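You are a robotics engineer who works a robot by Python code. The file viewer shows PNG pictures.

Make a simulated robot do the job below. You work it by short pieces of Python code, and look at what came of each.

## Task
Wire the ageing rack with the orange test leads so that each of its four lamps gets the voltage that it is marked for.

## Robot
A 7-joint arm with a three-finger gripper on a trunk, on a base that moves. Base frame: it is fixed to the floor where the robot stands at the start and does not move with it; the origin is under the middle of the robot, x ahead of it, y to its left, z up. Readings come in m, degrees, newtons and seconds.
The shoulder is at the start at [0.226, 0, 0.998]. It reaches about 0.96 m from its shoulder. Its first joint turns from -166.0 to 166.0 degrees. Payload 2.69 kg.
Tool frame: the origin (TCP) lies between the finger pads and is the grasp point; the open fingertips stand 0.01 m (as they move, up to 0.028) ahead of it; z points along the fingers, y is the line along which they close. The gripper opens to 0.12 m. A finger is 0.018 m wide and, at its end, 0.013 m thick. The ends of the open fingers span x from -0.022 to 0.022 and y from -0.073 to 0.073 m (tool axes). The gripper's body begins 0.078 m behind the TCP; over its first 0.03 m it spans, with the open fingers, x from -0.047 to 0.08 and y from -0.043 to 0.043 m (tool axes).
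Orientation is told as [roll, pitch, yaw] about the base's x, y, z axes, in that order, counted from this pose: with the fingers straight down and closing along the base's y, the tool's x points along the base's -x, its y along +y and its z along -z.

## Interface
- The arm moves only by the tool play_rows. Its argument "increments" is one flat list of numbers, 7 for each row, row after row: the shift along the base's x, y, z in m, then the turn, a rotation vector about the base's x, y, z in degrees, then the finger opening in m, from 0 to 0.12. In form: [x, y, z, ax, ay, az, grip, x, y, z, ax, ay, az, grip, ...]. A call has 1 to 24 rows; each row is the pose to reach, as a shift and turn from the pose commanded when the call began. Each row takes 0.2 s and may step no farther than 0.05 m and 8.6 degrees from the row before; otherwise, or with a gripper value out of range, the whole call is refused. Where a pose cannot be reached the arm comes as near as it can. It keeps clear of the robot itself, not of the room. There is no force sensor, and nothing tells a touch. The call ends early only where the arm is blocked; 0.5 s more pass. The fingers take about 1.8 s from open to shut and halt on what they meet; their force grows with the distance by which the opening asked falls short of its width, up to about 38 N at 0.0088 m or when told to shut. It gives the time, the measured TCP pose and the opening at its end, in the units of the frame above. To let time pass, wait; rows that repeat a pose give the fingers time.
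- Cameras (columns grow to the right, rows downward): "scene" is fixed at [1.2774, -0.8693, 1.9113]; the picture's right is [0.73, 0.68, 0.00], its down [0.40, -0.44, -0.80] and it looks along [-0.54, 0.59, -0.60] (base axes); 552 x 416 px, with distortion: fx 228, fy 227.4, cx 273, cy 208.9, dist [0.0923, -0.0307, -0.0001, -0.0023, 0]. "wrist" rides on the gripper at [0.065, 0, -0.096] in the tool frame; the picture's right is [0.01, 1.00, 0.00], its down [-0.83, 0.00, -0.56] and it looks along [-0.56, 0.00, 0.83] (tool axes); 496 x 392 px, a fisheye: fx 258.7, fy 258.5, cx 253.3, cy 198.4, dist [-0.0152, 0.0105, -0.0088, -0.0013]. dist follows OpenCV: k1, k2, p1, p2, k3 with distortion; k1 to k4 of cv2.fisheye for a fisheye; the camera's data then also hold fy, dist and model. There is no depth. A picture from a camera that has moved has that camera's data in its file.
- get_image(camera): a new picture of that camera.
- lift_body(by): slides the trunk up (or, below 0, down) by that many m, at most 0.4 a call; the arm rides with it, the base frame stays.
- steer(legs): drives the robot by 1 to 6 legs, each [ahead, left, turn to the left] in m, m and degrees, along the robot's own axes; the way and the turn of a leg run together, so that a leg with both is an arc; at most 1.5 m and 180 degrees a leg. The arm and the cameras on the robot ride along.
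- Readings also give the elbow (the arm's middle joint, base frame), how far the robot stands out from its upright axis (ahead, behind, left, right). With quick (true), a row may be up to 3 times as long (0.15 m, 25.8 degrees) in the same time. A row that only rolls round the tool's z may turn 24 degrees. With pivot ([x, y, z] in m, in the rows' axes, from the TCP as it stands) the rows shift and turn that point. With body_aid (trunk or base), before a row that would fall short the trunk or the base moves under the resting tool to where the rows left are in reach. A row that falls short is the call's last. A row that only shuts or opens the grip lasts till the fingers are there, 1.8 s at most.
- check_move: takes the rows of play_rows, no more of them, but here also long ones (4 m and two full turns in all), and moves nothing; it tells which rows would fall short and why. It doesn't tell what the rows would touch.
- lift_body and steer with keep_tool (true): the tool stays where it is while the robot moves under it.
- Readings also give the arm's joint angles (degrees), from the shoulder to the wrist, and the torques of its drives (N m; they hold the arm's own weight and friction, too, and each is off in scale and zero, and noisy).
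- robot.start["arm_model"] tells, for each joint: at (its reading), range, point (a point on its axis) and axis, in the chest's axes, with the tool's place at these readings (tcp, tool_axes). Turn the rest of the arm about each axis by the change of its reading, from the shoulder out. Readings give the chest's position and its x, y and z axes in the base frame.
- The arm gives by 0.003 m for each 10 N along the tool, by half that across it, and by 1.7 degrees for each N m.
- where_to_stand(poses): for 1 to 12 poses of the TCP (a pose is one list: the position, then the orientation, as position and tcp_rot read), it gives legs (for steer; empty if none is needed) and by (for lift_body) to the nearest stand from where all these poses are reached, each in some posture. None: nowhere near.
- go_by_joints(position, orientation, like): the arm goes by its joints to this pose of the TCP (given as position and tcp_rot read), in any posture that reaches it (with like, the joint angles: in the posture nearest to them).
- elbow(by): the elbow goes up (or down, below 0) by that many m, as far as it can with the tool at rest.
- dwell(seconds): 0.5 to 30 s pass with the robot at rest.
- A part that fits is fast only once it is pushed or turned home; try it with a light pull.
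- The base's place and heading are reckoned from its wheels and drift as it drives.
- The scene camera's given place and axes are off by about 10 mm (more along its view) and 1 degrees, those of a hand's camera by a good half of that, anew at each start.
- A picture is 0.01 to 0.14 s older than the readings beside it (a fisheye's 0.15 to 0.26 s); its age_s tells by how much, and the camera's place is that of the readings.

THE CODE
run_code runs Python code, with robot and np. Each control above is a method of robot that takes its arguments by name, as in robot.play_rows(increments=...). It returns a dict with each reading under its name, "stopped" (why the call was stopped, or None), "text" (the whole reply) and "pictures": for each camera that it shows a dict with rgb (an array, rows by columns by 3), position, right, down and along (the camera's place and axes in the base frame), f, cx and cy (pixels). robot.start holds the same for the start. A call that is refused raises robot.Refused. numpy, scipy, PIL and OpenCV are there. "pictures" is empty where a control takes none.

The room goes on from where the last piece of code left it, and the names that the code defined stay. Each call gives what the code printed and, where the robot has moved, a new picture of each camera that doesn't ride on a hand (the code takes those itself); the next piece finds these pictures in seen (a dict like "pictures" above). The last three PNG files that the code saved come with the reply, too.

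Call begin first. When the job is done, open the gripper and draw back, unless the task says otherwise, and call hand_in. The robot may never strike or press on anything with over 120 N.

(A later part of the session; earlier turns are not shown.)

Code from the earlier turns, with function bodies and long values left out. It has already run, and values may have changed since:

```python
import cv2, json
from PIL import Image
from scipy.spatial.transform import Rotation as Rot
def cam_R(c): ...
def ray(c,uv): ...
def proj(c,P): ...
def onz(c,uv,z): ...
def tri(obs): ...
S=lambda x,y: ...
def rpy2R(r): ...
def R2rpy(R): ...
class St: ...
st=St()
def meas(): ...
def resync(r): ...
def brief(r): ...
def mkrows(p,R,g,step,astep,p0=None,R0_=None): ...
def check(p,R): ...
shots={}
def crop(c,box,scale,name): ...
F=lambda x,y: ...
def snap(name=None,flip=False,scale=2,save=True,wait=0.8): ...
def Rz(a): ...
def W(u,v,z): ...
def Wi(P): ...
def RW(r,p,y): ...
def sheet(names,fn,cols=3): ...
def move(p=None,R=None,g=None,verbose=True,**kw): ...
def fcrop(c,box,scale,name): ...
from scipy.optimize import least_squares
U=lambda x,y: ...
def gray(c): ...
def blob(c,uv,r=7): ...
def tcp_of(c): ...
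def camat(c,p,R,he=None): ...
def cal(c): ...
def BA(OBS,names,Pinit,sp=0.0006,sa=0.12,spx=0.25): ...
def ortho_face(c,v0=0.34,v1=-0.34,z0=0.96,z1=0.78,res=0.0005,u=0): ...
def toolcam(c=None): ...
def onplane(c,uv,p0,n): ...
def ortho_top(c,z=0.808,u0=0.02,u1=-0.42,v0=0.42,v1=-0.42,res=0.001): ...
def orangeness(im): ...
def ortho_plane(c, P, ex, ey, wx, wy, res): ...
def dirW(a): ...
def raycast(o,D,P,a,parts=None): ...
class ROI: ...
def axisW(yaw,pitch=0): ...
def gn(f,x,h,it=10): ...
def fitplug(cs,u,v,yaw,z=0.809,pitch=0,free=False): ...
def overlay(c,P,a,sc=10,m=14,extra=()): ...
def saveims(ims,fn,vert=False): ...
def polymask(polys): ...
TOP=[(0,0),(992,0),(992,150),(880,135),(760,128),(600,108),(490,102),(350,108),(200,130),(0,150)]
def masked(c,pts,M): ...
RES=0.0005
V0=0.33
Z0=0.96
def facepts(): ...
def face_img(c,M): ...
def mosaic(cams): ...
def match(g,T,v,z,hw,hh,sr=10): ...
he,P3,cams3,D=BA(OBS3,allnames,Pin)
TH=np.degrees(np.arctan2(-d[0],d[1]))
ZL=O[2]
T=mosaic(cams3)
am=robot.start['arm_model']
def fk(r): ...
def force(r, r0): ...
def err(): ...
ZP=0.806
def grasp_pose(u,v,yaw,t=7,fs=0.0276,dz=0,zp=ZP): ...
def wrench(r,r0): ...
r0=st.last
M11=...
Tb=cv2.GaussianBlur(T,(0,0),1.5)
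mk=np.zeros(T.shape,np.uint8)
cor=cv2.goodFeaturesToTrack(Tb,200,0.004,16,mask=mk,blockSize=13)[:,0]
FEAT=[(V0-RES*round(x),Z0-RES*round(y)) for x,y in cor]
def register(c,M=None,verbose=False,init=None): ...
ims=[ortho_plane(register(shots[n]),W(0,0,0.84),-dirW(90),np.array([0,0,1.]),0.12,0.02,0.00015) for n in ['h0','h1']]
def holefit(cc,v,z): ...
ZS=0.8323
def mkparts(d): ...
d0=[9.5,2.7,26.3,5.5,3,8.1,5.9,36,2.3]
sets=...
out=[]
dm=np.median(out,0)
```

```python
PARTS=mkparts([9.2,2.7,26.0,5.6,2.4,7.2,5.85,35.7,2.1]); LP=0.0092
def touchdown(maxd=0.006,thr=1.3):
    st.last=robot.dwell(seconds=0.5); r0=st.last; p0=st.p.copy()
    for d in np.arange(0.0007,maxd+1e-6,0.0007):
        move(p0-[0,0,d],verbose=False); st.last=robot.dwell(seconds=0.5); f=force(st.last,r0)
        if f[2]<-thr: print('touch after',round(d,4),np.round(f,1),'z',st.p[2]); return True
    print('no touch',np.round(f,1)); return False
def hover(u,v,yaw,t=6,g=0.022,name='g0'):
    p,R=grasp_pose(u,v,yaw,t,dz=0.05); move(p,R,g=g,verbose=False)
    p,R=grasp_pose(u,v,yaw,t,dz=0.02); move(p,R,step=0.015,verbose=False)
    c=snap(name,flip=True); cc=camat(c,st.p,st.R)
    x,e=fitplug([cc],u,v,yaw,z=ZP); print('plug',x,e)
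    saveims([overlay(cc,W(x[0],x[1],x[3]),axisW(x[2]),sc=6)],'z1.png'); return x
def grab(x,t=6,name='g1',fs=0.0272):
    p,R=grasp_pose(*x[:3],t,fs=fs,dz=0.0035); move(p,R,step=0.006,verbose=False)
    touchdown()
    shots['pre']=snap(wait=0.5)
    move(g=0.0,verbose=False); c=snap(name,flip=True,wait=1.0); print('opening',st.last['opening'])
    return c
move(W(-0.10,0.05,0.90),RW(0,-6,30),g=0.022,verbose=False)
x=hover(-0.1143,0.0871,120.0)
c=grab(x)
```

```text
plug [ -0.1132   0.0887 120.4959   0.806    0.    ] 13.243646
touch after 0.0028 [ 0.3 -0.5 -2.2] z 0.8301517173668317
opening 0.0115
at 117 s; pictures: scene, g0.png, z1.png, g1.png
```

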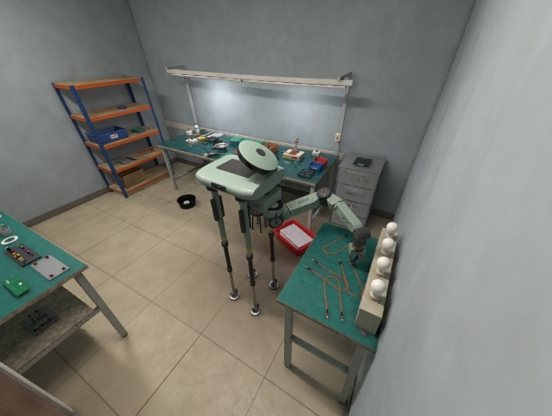

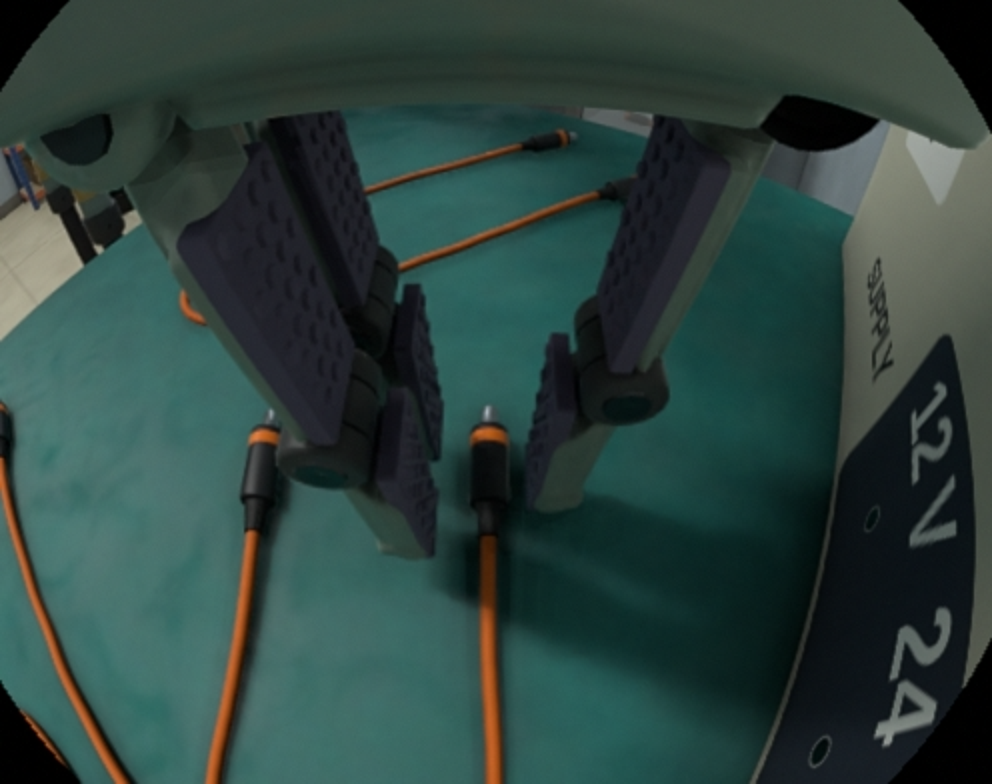

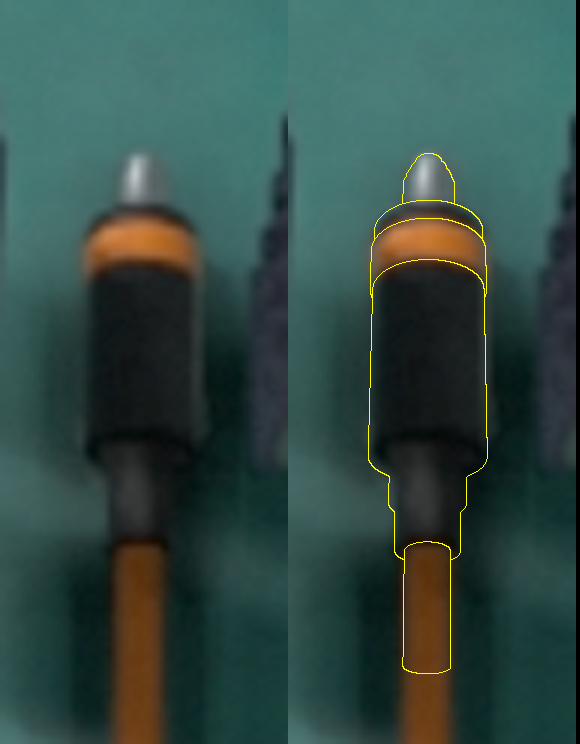

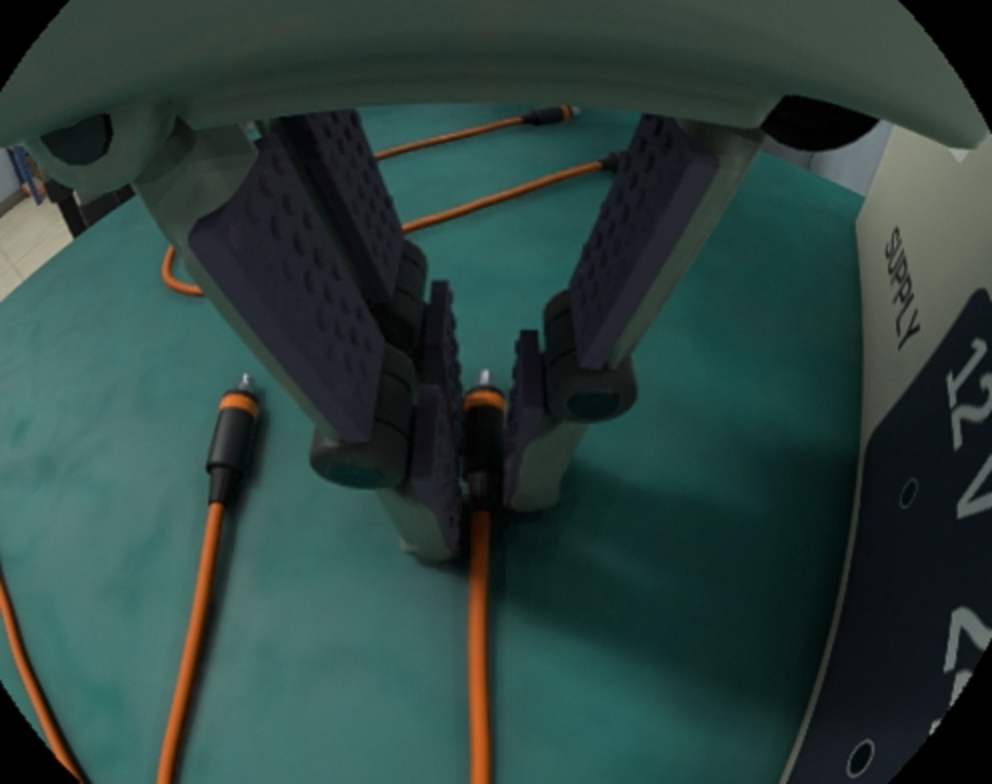

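```python
def axT(yaw,pit):
    # plug axis in tool axes; pit>0: toward the fingertips (equal to the tool tilt that makes it level)
    y,p=np.radians([yaw,pit]); return np.array([-np.cos(p)*np.cos(y),np.cos(p)*np.sin(y),np.sin(p)])
def inhand(c,x0,sd=(0.003,0.002,0.0004,3,1.0),show=None):
    tc=toolcam(c); x0=np.array(x0,float); sd=np.array(sd); x=x0.copy()
    for rep in range(2):
        r=ROI(tc,x[:3],axT(*x[3:]),m=3 if rep==0 else 1,s0=-0.041,s1=0.002)
        Y=np.clip(r.im[...,0]-r.im[...,2],0,None)
        ys,xs=np.mgrid[r.y0:r.y1,r.x0:r.x1]; ymid=proj(tc,x[:3]-0.02*axT(*x[3:]))[1]; front=(ys>ymid)
        def f(y):
            C=r.cover(y[:3],axT(*y[3:]))[...,3]; out=[]
            for m in (front&r.mask,~front&r.mask):
                k=(C[m]@Y[m])/max(C[m]@C[m],1e-6); out.append((k*C[m]-Y[m])/(0.12*max(Y[m].max(),20))/2)
            return np.concatenate(out+[(y-x0)/sd])
        x,e=gn(f,x,[1.5e-4,1.5e-4,1.5e-4,0.4,0.4])
    tip=x[:3]+LP*axT(*x[3:]); print('inhand',np.round(x[:3]*1000,2),np.round(x[3:],2),'tip',np.round(tip*1000,2),'e',round(e,2))
    if show: saveims([overlay(tc,x[:3],axT(*x[3:]),sc=8)],show+'.png')
    return x
p,R=tcp_of(c); Pw=W(x[0],x[1],ZP); print(st.R.T@(Pw-st.p),R.T@(Pw-p))
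ih0=np.r_[st.R.T@(Pw-st.p),0,6]
ih=inhand(c,ih0,show='z1')
print('free:'); inhand(c,ih0,sd=(0.01,0.01,0.01,10,10))
move(st.p+[0,0,0.04],step=0.01,verbose=False); c=snap('g2',flip=True); print(st.last['opening'])
ih2=inhand(c,ih,show='z2')
```

```text
[-0.0245 -0.      0.0269] [-0.026  -0.0009  0.0274]
inhand [-24.37  -0.44  26.78] [-0.35  4.22] tip [-33.55  -0.49  27.46] e 0.27
free:
inhand [-25.93  -0.46  28.48] [-0.45  0.86] tip [-35.12  -0.53  28.62] e 0.26
0.0115
inhand [-24.97  -0.22  27.41] [0.19 3.27] tip [-34.16  -0.19  27.93] e 0.34
at 119 s; pictures: scene, z1.png, g2.png, z2.png
```

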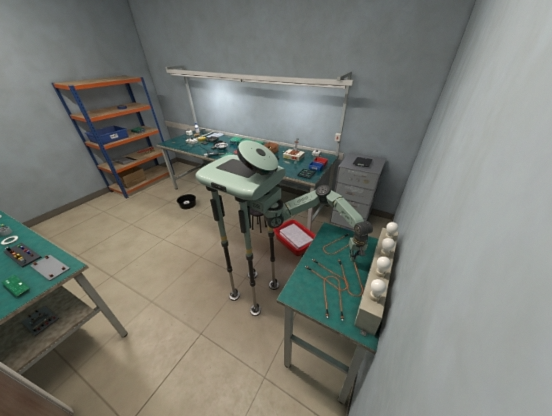

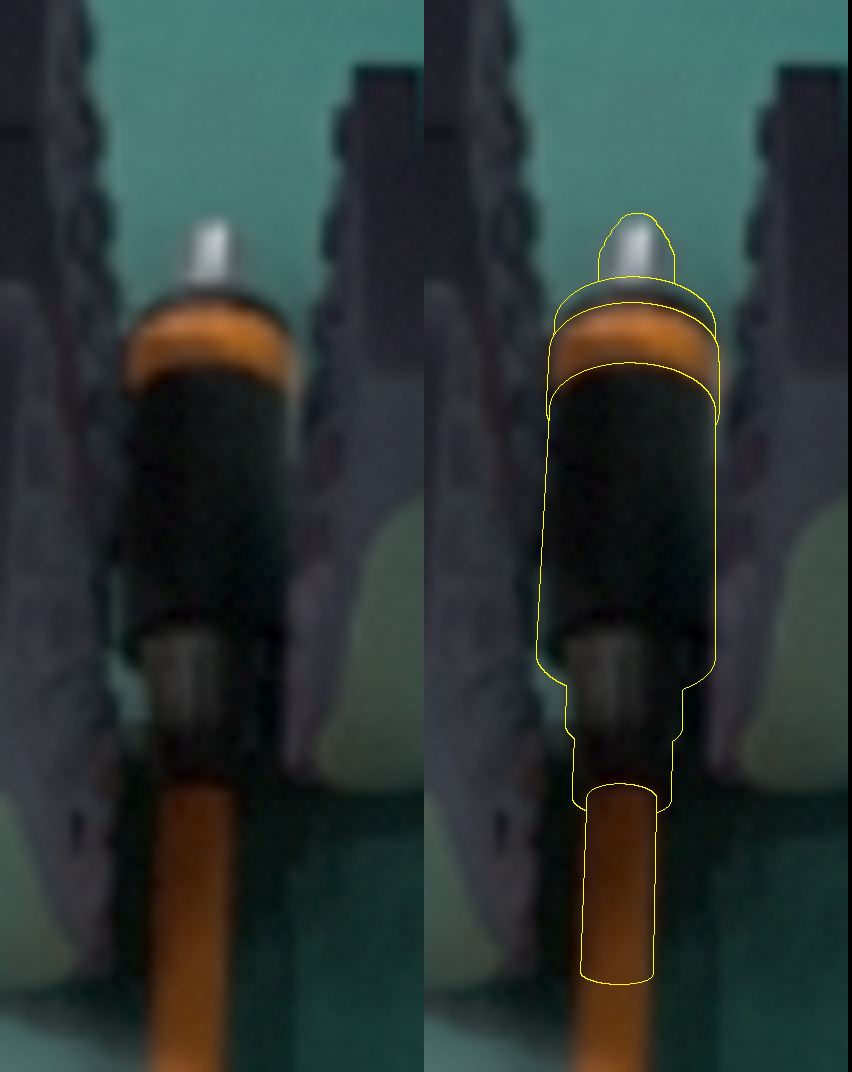

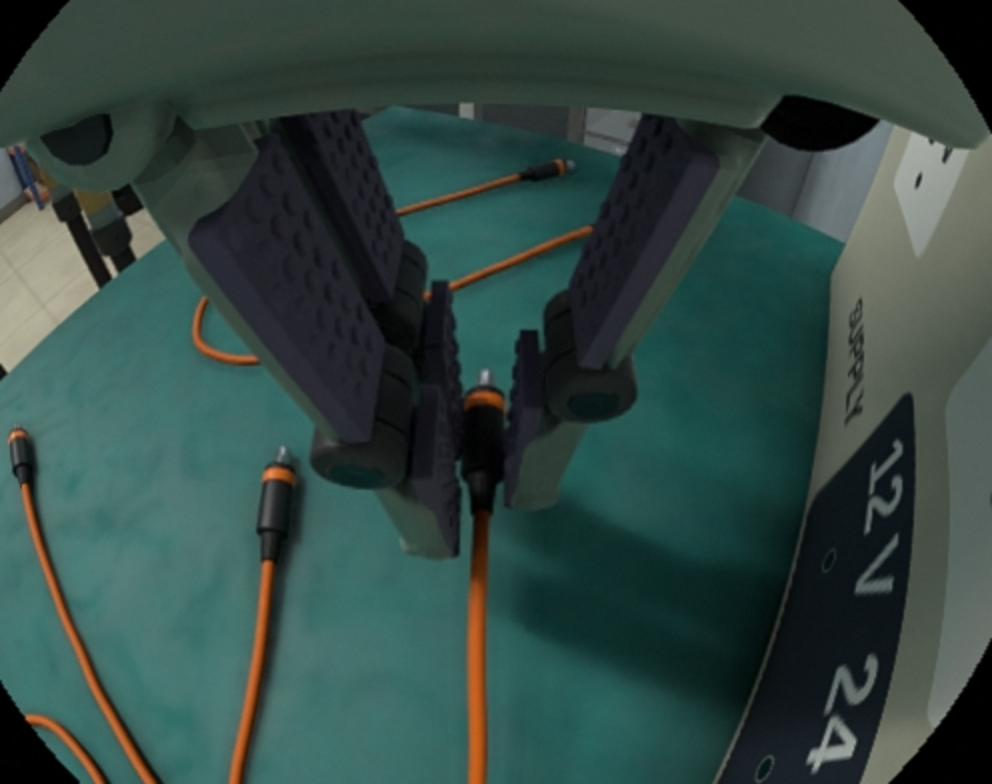

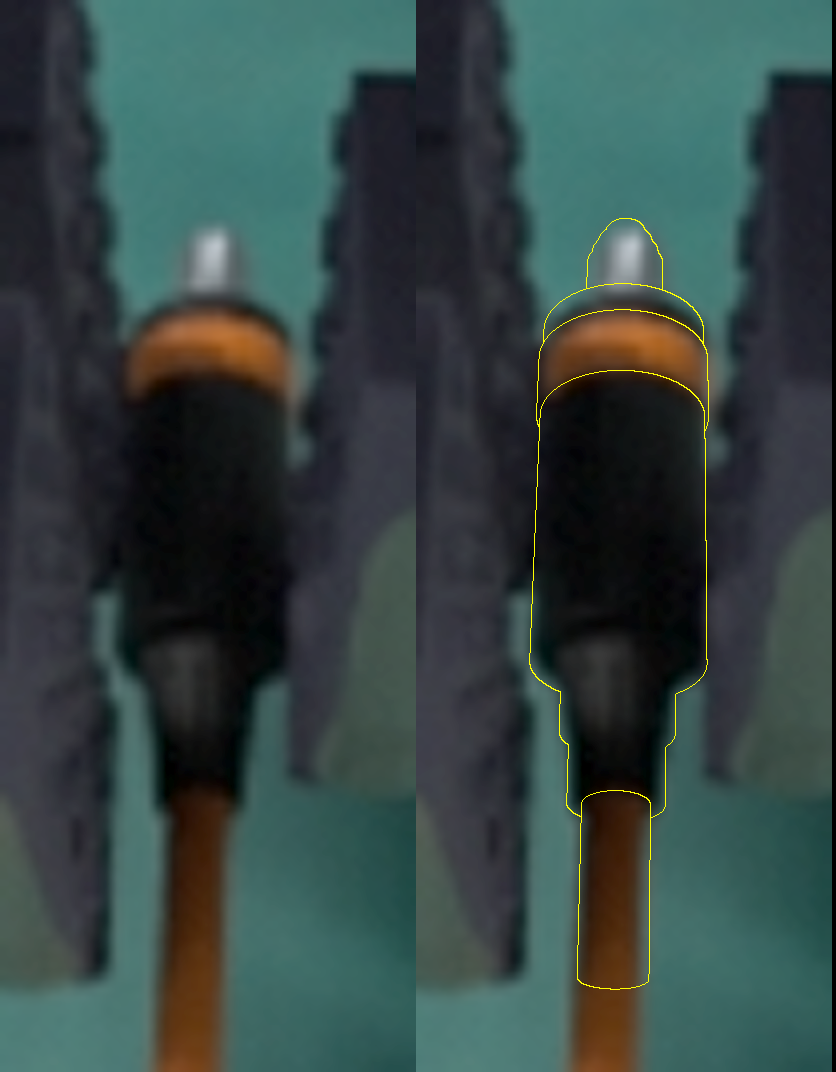

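```python
SOCK={'S12':(0.096,ZS),'S24':(0.032,ZS),'S36':(-0.0321,ZS),'S48':(-0.0962,ZS),'L36':(0.225,ZL),'L12':(0.075,ZL),'L48':(-0.075,ZL),'L24':(-0.225,ZL)}
def tipT(ih): return ih[:3]+LP*axT(*ih[3:])
def ins_pose(k,ih,gap,tilt=6):
    R=RW(0,-tilt,-ih[3]); return W(-gap,*SOCK[k])-R@tipT(ih),R
def look(k,ih,name='i0',refit=True,sc=8):
    c=snap(name,flip=True); cc=register(c,verbose=True); p,R=cc['T']
    if refit: ih=inhand(c,ih_ref)
    tip=Wi(p+R@tipT(ih)); a=(R@axT(*ih[3:]))@Rz(TH); v,z=SOCK[k]
    e=tip-[0,v,z]; print('tip-socket mm',np.round(e*1000,2),'yaw',np.round(np.degrees(np.arctan2(a[1],a[0])),1),'pitch',np.round(np.degrees(np.arcsin(a[2])),1))
    an=np.linspace(0,2*np.pi,24); circ=np.array([W(0,v+0.0035*np.cos(t),z+0.0035*np.sin(t)) for t in an])
    saveims([overlay(cc,p+R@ih[:3],R@axT(*ih[3:]),sc=sc,m=24,extra=[(circ,(255,0,255))])],'z1.png')
    return ih,e
ih_ref=np.array([-0.0246,-0.0003,0.0270,0,6.0]); ih=ih_ref.copy()
move(W(-0.09,0.02,0.875),RW(0,-6,60),step=0.015,astep=4,verbose=False)
p,R=ins_pose('S36',ih,0.04); move(p+[0,0,0.01],R,step=0.015,astep=4,verbose=False)
move(*ins_pose('S36',ih,0.015),step=0.01)
ih,e=look('S36',ih)
```

```text
t 127.0 pos [1.0568, 0.056, 0.856] rot [-0.1, -5.8, 12.3] open 0.0115 stop None q [-41.4, 101.8, 87.0, 88.0, 82.7, 89.5, 129.7]
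reg n 32 rms 0.18 tcp [-52.4  -32.3  857.42] -cmd [-0.91 -0.5   0.84] [-0.21  0.19  0.07] -read [ 0.13 -0.08 -0.08]
inhand [-24.41  -0.52  27.54] [-0.31  5.28] tip [-33.58  -0.57  28.39] e 0.23
tip-socket mm [-16.12  -0.81   0.28] yaw -0.2 pitch 0.5
at 128 s; pictures: scene, i0.png, z1.png
```

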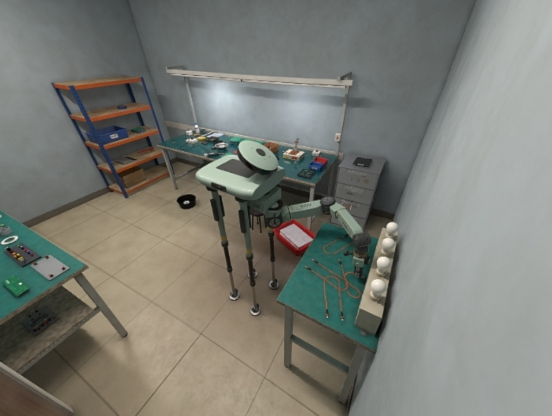

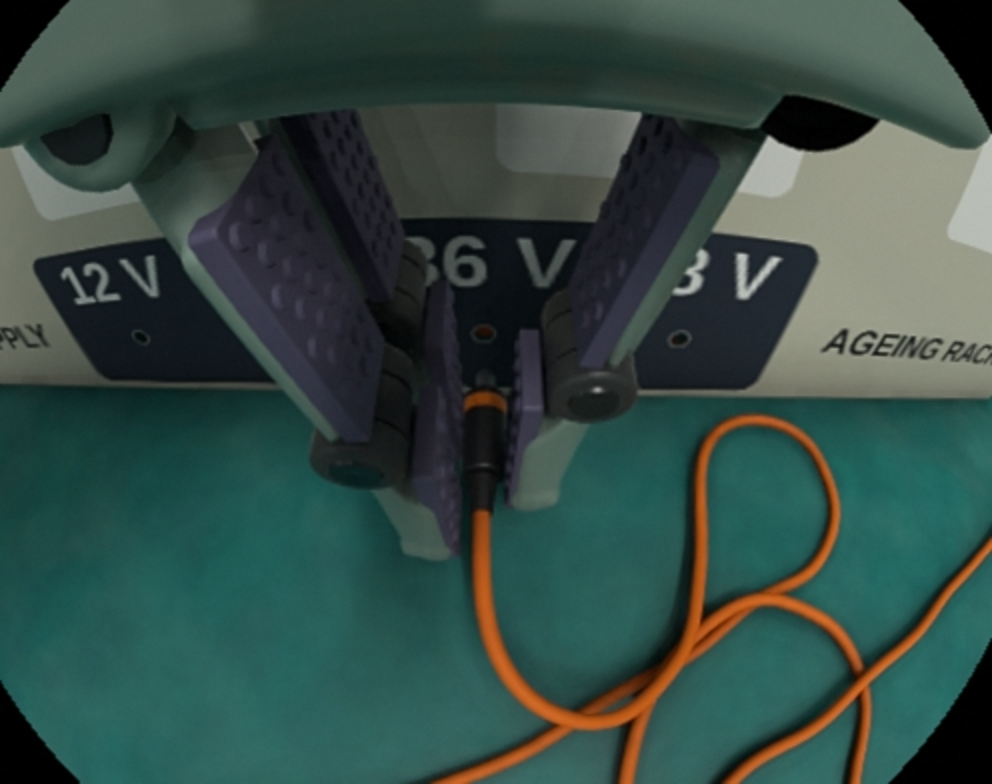

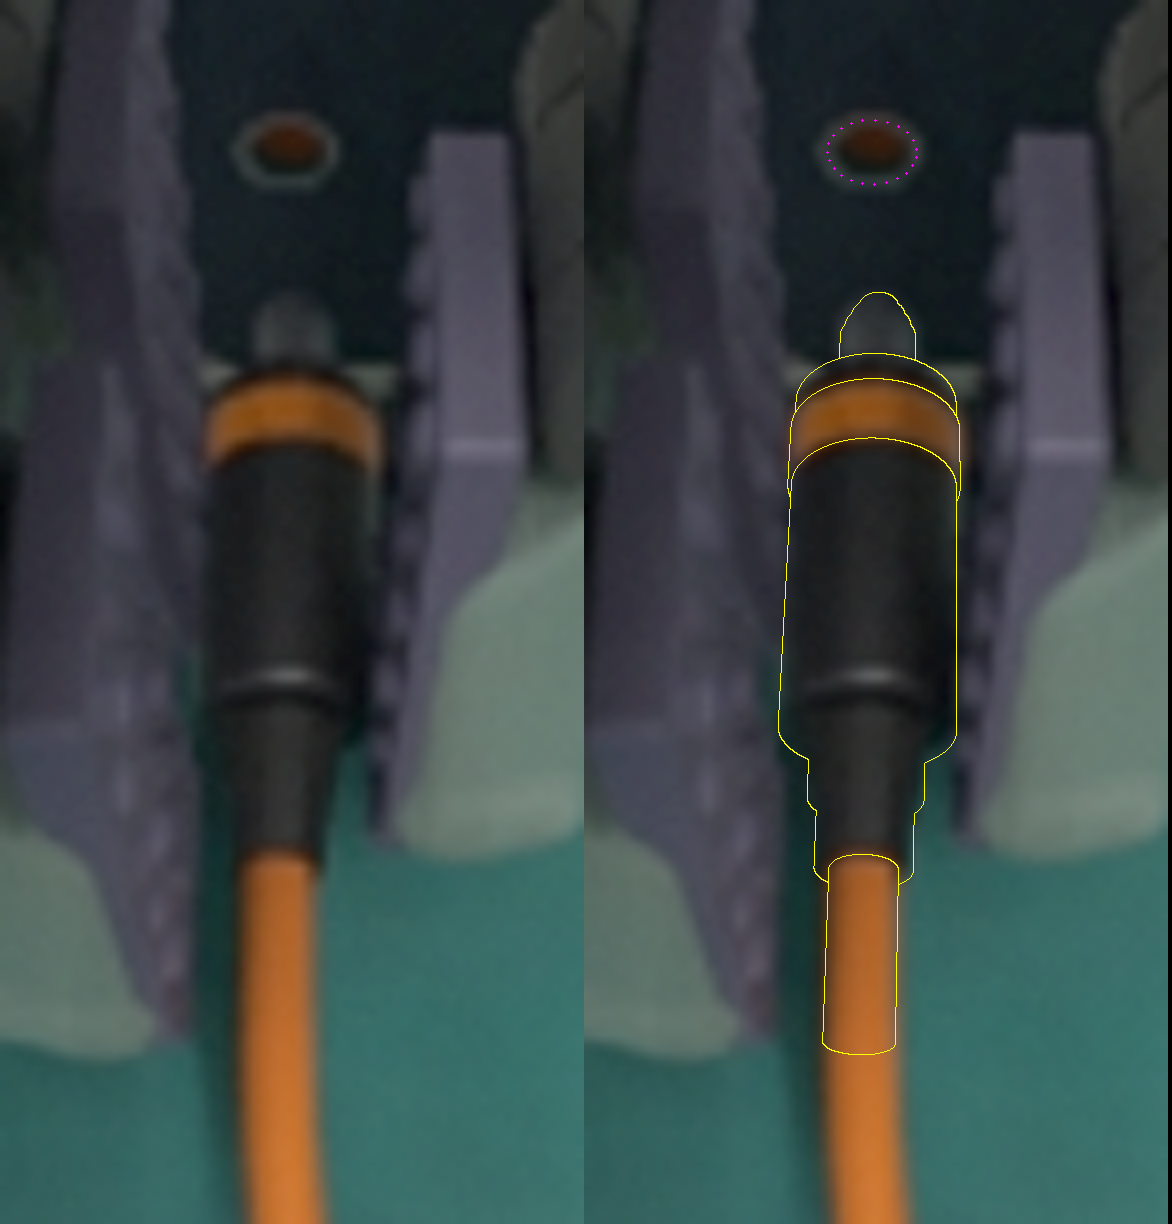

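```python
def shift(du=0,dv=0,dz=0,**kw):
    kw.setdefault('step',0.006); return move(st.p+Rz(TH)@np.array([du,dv,dz]),verbose=False,**kw)
shift(-e[0]-0.002,-e[1],-e[2])
ih,e=look('S36',ih)
```

```text
reg n 24 rms 0.09 tcp [-39.05 -31.89 856.81] -cmd [-1.68 -0.9   0.51] [-0.19  0.15  0.09] -read [-0.33 -0.12 -0.05]
inhand [-24.18  -0.52  27.25] [-0.64  5.61] tip [-33.34  -0.63  28.15] e 0.24
tip-socket mm [-3.01 -0.44 -0.09] yaw -0.5 pitch 0.2
at 130 s; pictures: scene, i0.png, z1.png
```

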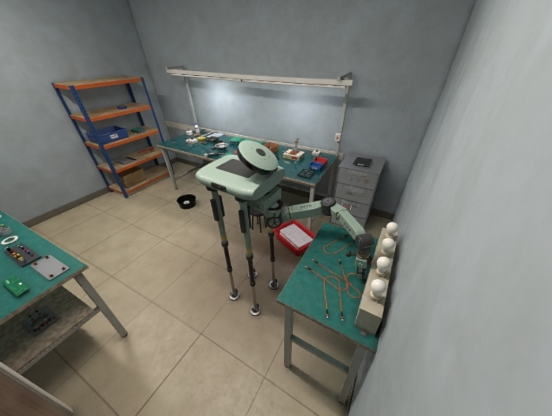

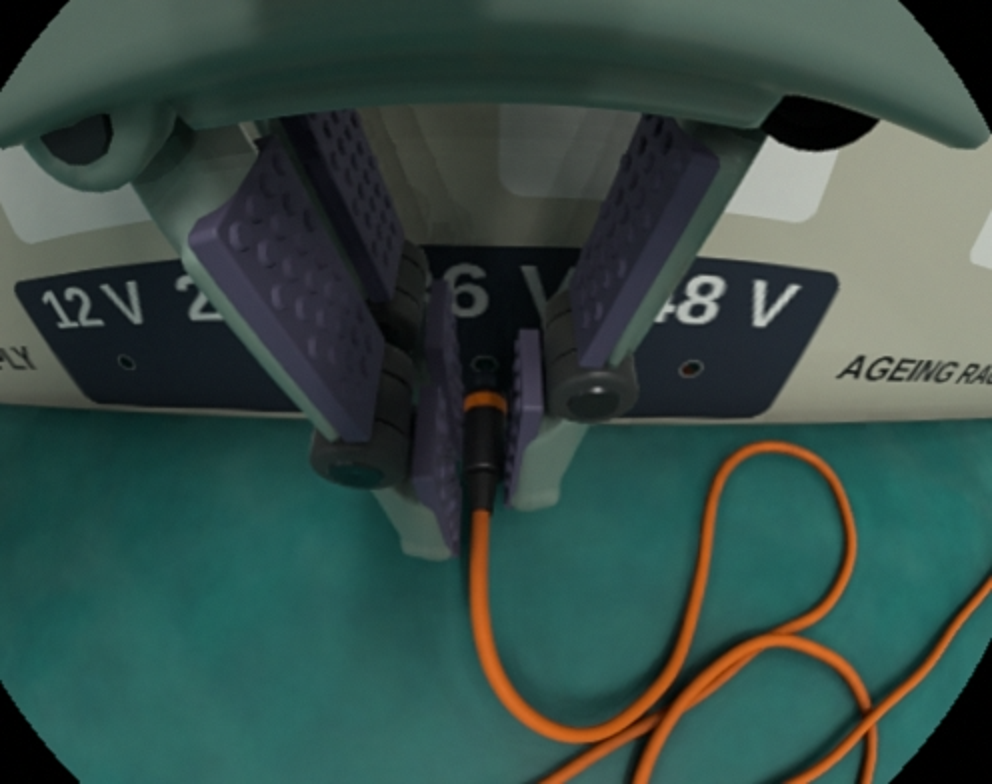

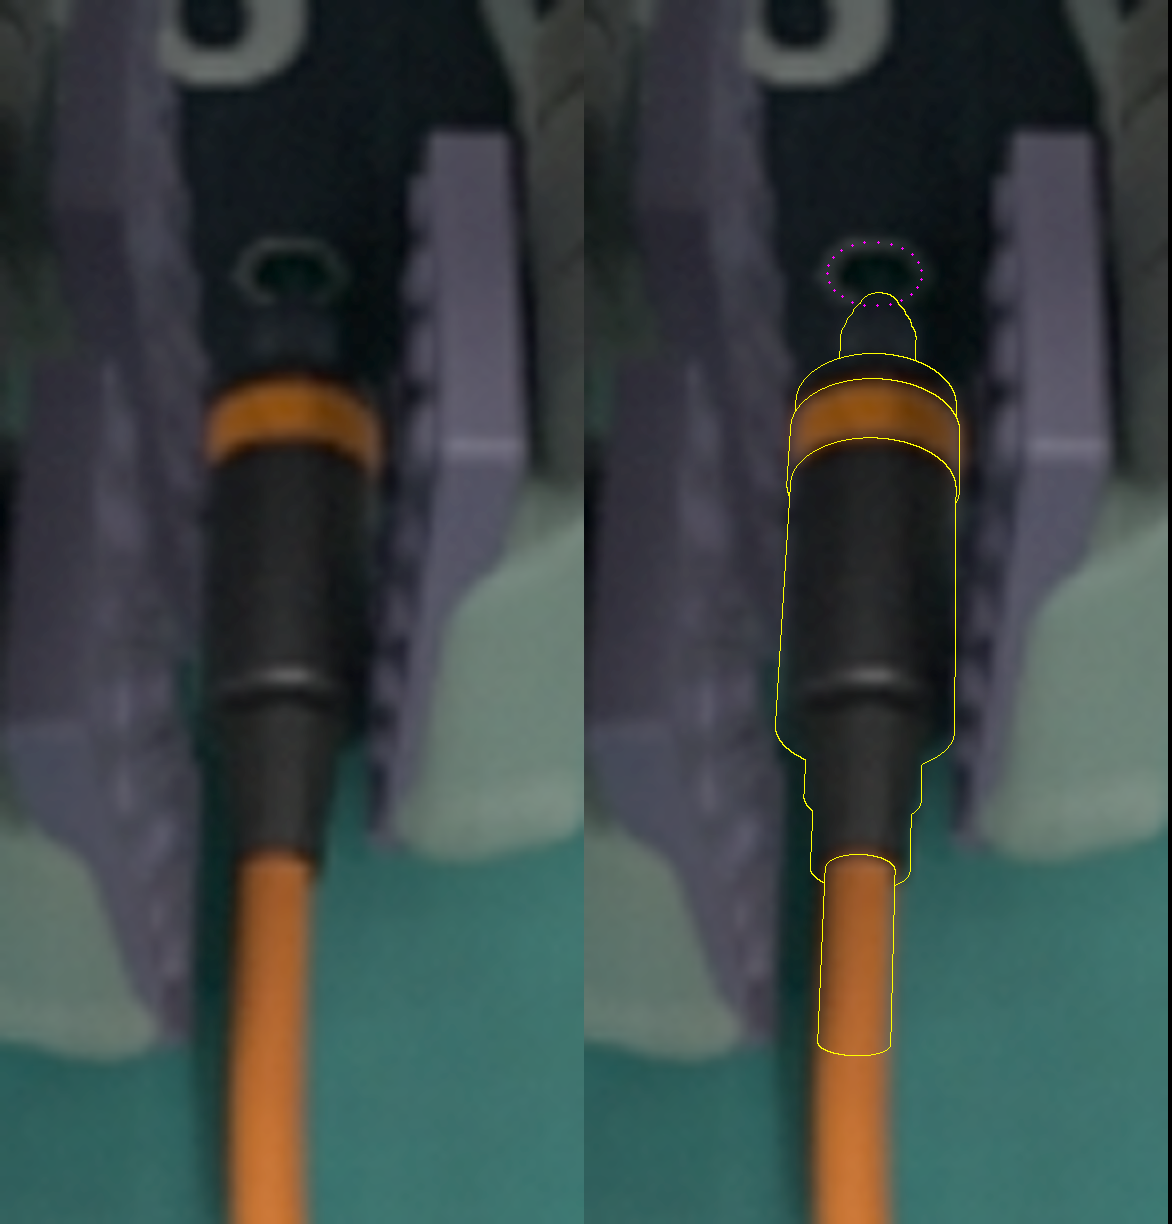

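```python
def state(k,c=None,refit=False):
    global ih
    c=c or snap(wait=0.5); cc=register(c); p,R=cc['T']
    tip=Wi(p+R@tipT(ih)); return (tip-[0,*SOCK[k]])*1000,c
def push(k,n,fmax=8,stepu=0.001):
    for i in range(n):
        shift(stepu); e,c=state(k); f=force(st.last,rF)
        print(i,'tip',np.round(e,2),'F',np.round(f,1),'open',st.last['opening'])
        if np.linalg.norm(f)>fmax: break
shift(0.001,-e[1],-e[2]); st.last=robot.dwell(seconds=0.5); rF=st.last
push('S36',12)
_,e=look('S36',ih)
```

```text
0 tip [-0.81 -0.27 -0.26] F [-0.3  0.1  0.2] open 0.0115
1 tip [ 0.4  -0.09 -0.1 ] F [ 0.9 -1.4 -0.3] open 0.0115
2 tip [ 1.33 -0.06 -0.06] F [ 2.  -1.5 -0.1] open 0.0115
3 tip [ 1.85 -0.06 -0.02] F [ 3.3 -1.5 -0. ] open 0.0115
4 tip [ 2.63 -0.02  0.04] F [ 4.9 -0.8  0.1] open 0.0115
5 tip [2.85 0.   0.1 ] F [ 6.7 -1.1  0.2] open 0.0115
6 tip [4.03 0.03 0.23] F [ 8.2 -1.7 -0.4] open 0.0115
reg n 28 rms 0.22 tcp [-31.95 -31.5  857.22] -cmd [-2.58 -0.95  0.82] [-0.08  0.23  0.17] -read [-0.5   0.01 -0.37]
inhand [-24.5   -0.55  27.87] [-0.57  5.56] tip [-33.65  -0.64  28.76] e 0.25
tip-socket mm [ 4.43  0.03 -0.31] yaw -0.4 pitch 0.2
at 138 s; pictures: scene, i0.png, z1.png
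```

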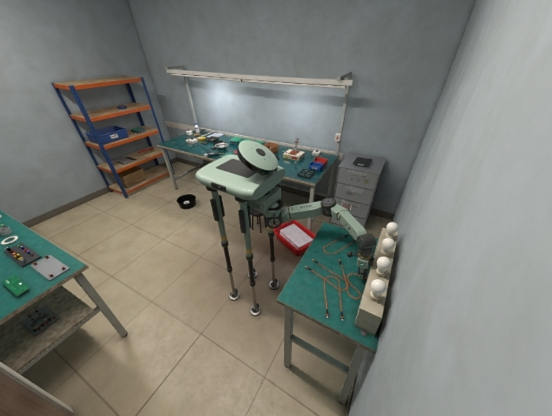

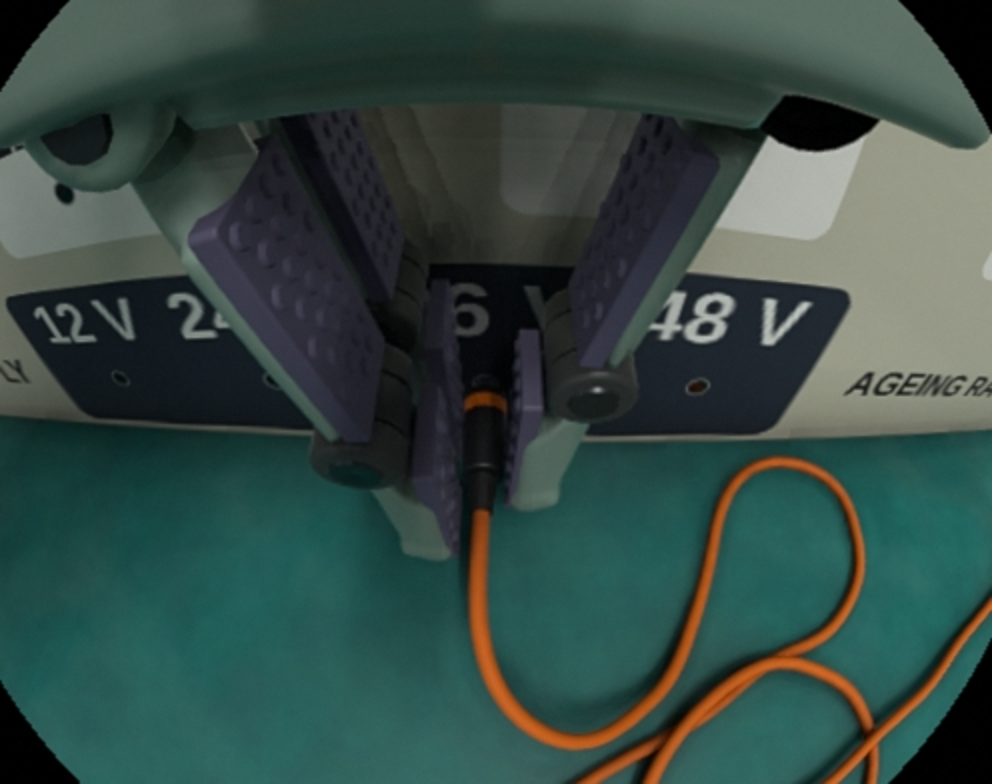

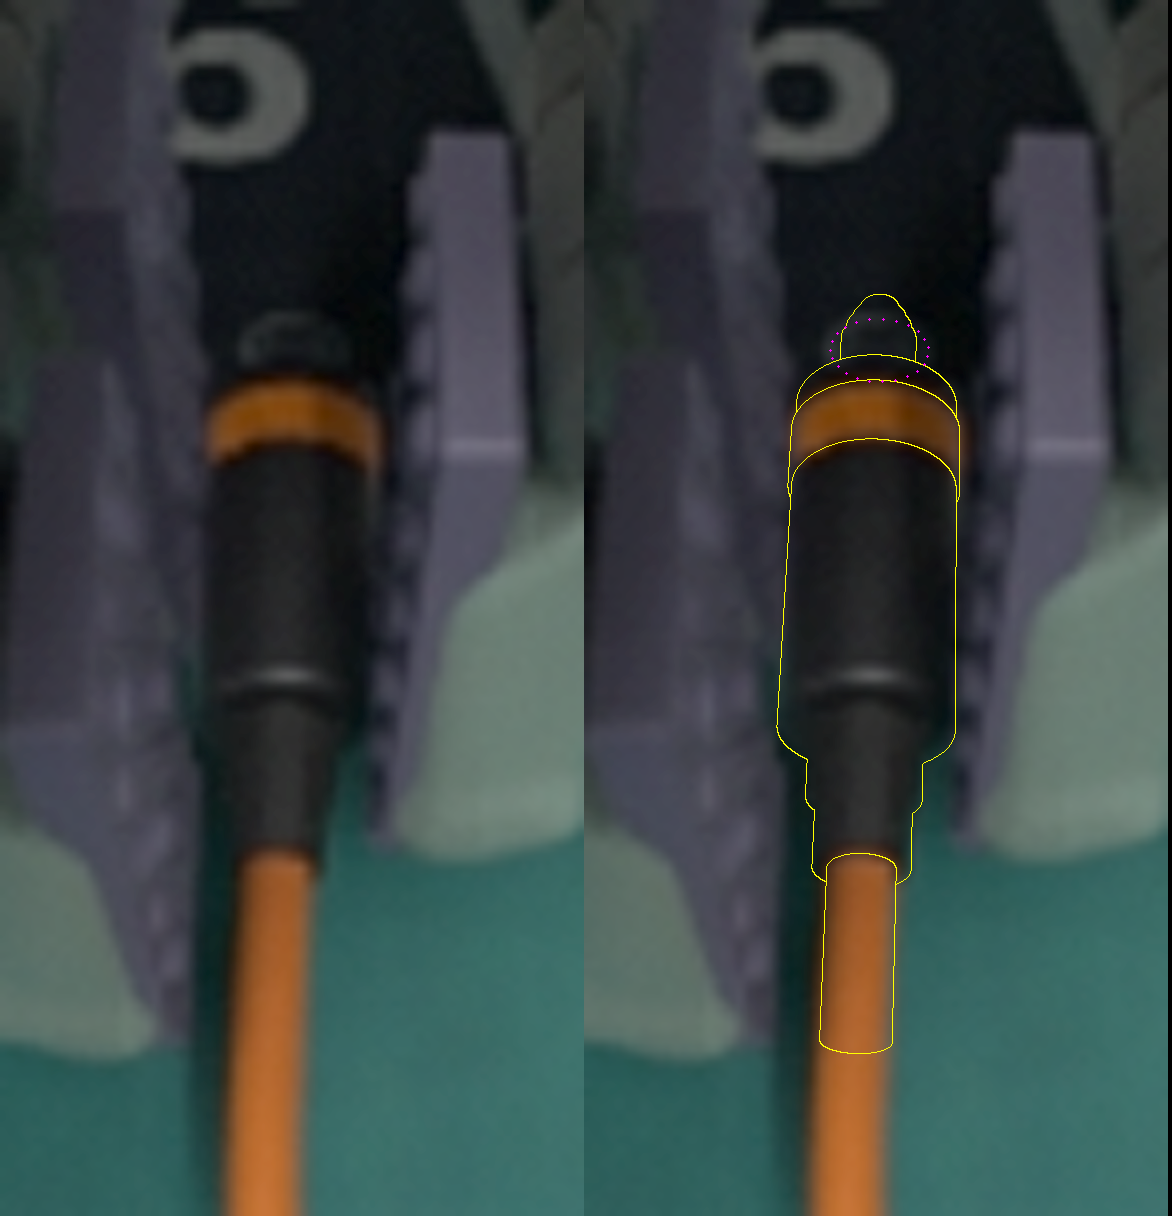

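```python
push('S36',10,fmax=20)
_,e=look('S36',ih)
```

```text
0 tip [4.61 0.03 0.32] F [ 9.4 -1.8 -0.1] open 0.0115
1 tip [4.65 0.03 0.34] F [ 9.4 -1.9 -0.2] open 0.0115
2 tip [4.9  0.04 0.35] F [10.3 -1.9  0.1] open 0.0115
3 tip [5.44 0.05 0.4 ] F [12.3 -1.5 -1.6] open 0.0115
4 tip [7.46 0.05 0.58] F [10.5 -2.3 -1.7] open 0.0115
5 tip [8.46 0.07 0.66] F [11.3 -3.1 -1.6] open 0.0115
6 tip [9.41 0.03 0.77] F [11.7 -1.2 -1.4] open 0.0115
7 tip [9.41 0.01 0.77] F [14.5 -1.5 -1.2] open 0.0115
8 tip [9.44 0.   0.79] F [18.4 -2.9 -1.4] open 0.0115
DEVIATION [-6.4576 -1.9616  1.1036] 0.6001923113008532 
 t: 146.5
position: [1.0826, 0.0637, 0.8575]
tcp_rot: [0.0, -5.4, 12.2]
opening: 0.0115
joint angles: [-37.8, 101.4, 88.0, 80.4, 82.9, 90.2, 133.9]
joint torques: [-0.3, 23.81, -7.95, -3.85, 3.38, -6.49, 0.02]
elbow: [0.7477, 0.2294, 1.0628]
joints allow a turn about the tool's z of: [30.0, -310.0]
trunk travel left (down, up): [-0.565, 0.048]
robot x, y, heading: [0.2556, -0.0416, 9.3]
stands out: [0.872, 0.306, 0.306, 0.306]
chest position: [0.3779, -0.0197, 0.9874]
chest axes: [[0.9872, 0.1596, 0.0017], [-0.1596, 0.9872, -0.0002], [-0.0017, -0.0001, 1.0]]
9 tip [9.43 0.02 0.79] F [22.5 -4.1 -1.6] open 0.0115
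reg n 29 rms 0.12 tcp [-26.38 -31.5  858.03] -cmd [-7.01 -0.96  1.63] [-0.05  0.68  0.11] -read [-0.5   0.04 -0.11]
inhand [-23.8   -0.57  27.55] [-0.71  7.75] tip [-32.92  -0.68  28.79] e 0.26
tip-socket mm [ 9.07 -0.04  0.11] yaw -0.6 pitch -2.4
at 148 s; pictures: scene, i0.png, z1.png
```

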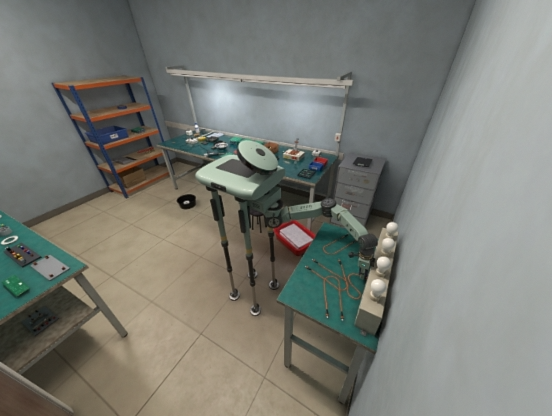

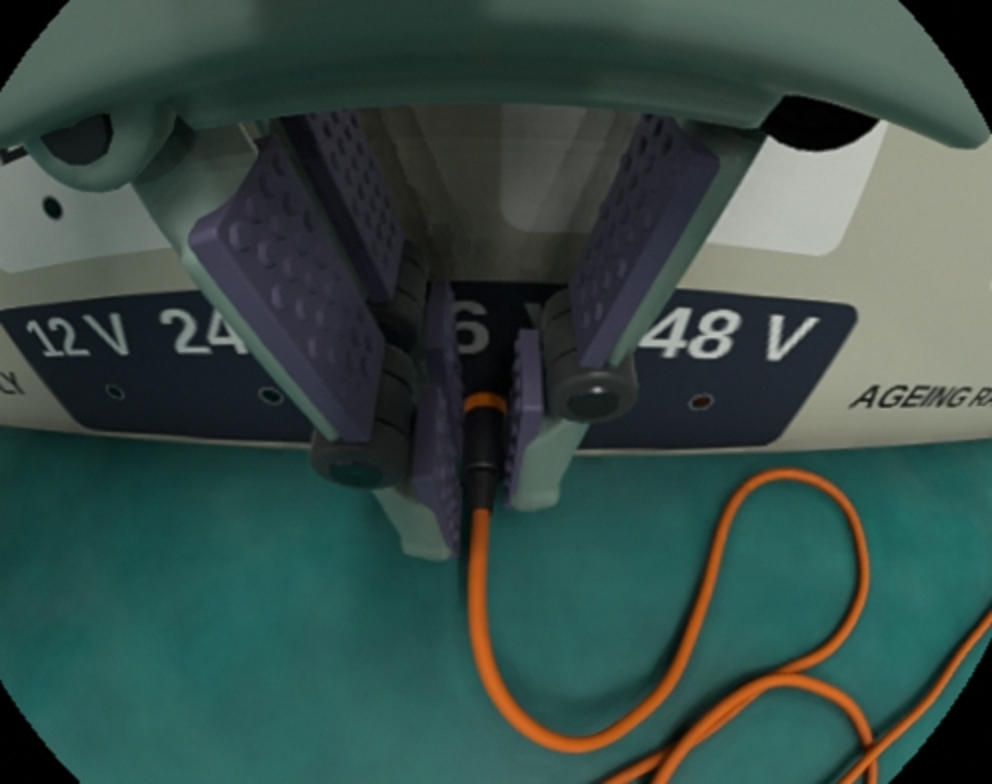

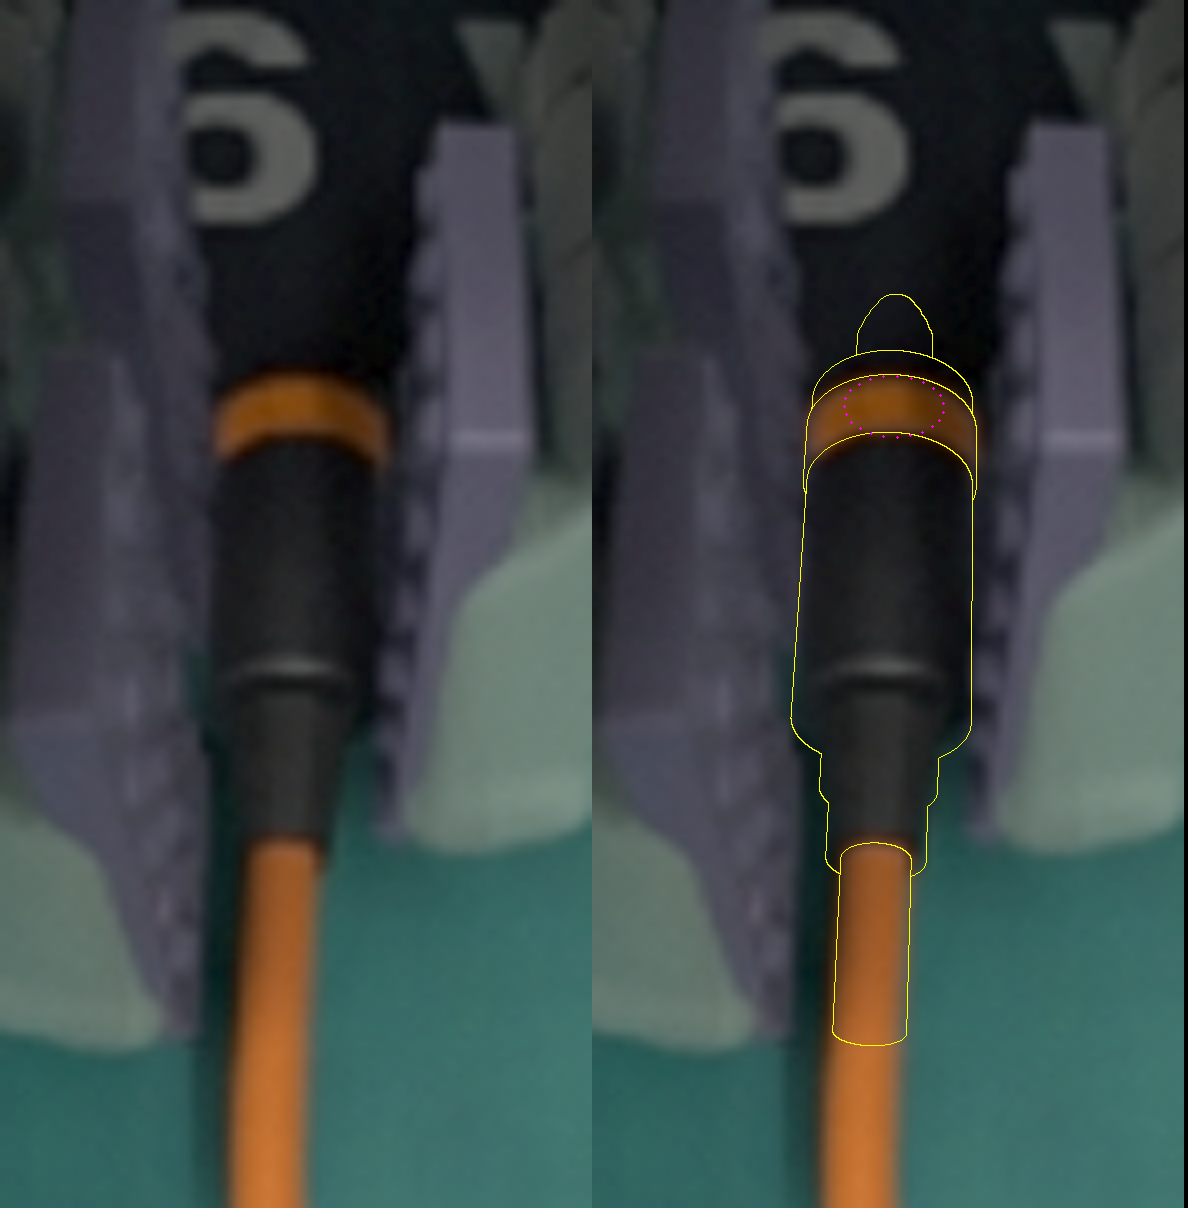

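```python
def unload(k,pull=-3.0):
    for i in range(14):
        shift(-0.001 if i<3 else -0.0007); e,c=state(k); f=force(st.last,rF)
        print('back',i,'tip',np.round(e,2),'F',np.round(f,1))
        if f[0]<pull: break
    shift(0.0015); e,c=state(k); f=force(st.last,rF); print('rest','tip',np.round(e,2),'F',np.round(f,1))
def release(name='r0'):
    move(g=0.024,verbose=False); st.last=robot.dwell(seconds=0.5)
    shift(-0.004,0,0.0); shift(-0.02,0,0.035,step=0.01)
    return snap(name,flip=True)
unload('S36')
c=release()
```

```text
back 0 tip [9.43 0.02 0.78] F [18.4 -3.4 -2.9]
back 1 tip [9.43 0.03 0.78] F [16.  -3.7 -3.1]
back 2 tip [9.43 0.   0.78] F [11.4 -2.6 -3.1]
back 3 tip [9.42 0.03 0.77] F [ 9.1 -2.9 -1.6]
back 4 tip [9.42 0.03 0.77] F [ 8.5 -2.7 -1.3]
back 5 tip [9.41 0.01 0.79] F [ 5.5 -1.5 -1. ]
back 6 tip [9.43 0.01 0.8 ] F [ 2.8 -1.3 -1.3]
back 7 tip [9.42 0.01 0.79] F [ 2.8 -1.6 -1.4]
back 8 tip [9.41 0.   0.77] F [-0.1 -0.2 -1.4]
back 9 tip [9.43 0.01 0.79] F [-3.1 -0.4 -1.8]
rest tip [9.42 0.05 0.78] F [ 1.4 -1.7 -2.2]
at 161 s; pictures: scene, r0.png
```

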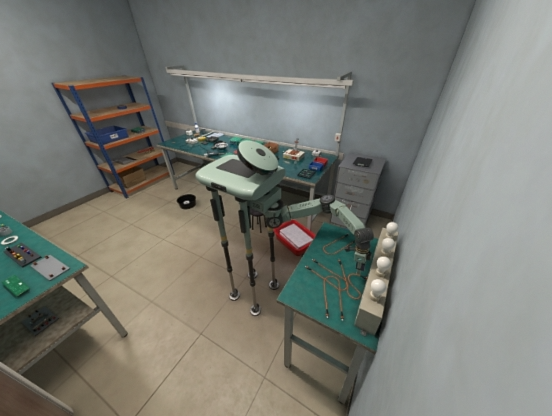

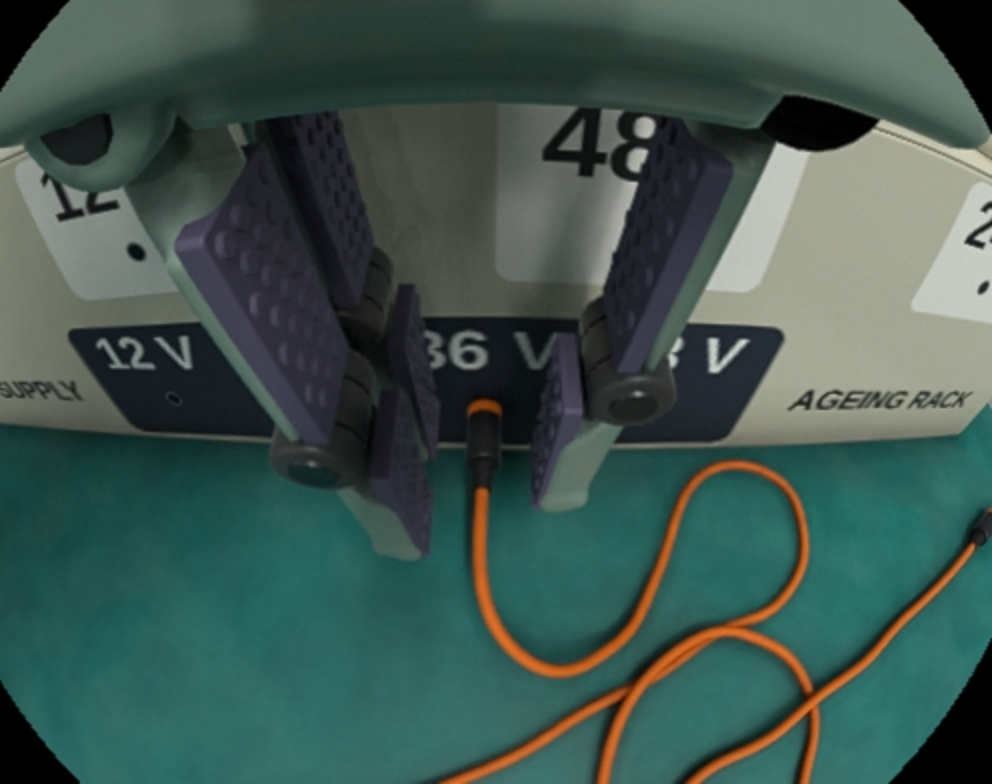

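```python
def overview(v=0.0,u=-0.17,z=1.03,name='ov'):
    move(W(min(Wi(st.p)[0],-0.11),Wi(st.p)[1],max(st.p[2],0.95)),verbose=False)
    move(W(u,v,z),RW(0,8,0),g=0.12,verbose=False); c=snap(name,flip=True,wait=1.0)
    im=ortho_top(cal(c),z=0.804,res=0.0006).copy()
    for v_ in np.arange(-0.4,0.41,0.1):
        x=int((0.42-v_)/0.0006); cv2.line(im,(x,0),(x,12),(255,255,0),1); cv2.putText(im,'%.1f'%v_,(x-14,26),0,0.45,(255,255,0),1)
    for u_ in np.arange(-0.4,0.01,0.1):
        y=int((0.02-u_)/0.0006); cv2.line(im,(0,y),(12,y),(255,255,0),1); cv2.putText(im,'%.1f'%u_,(14,y+4),0,0.45,(255,255,0),1)
    Image.fromarray(im).save('top.png'); return c
px2uv=lambda x,y:(0.02-y*0.0006,0.42-x*0.0006)
c=overview()
```

```text
at 165 s; pictures: scene, ov.png, top.png
```

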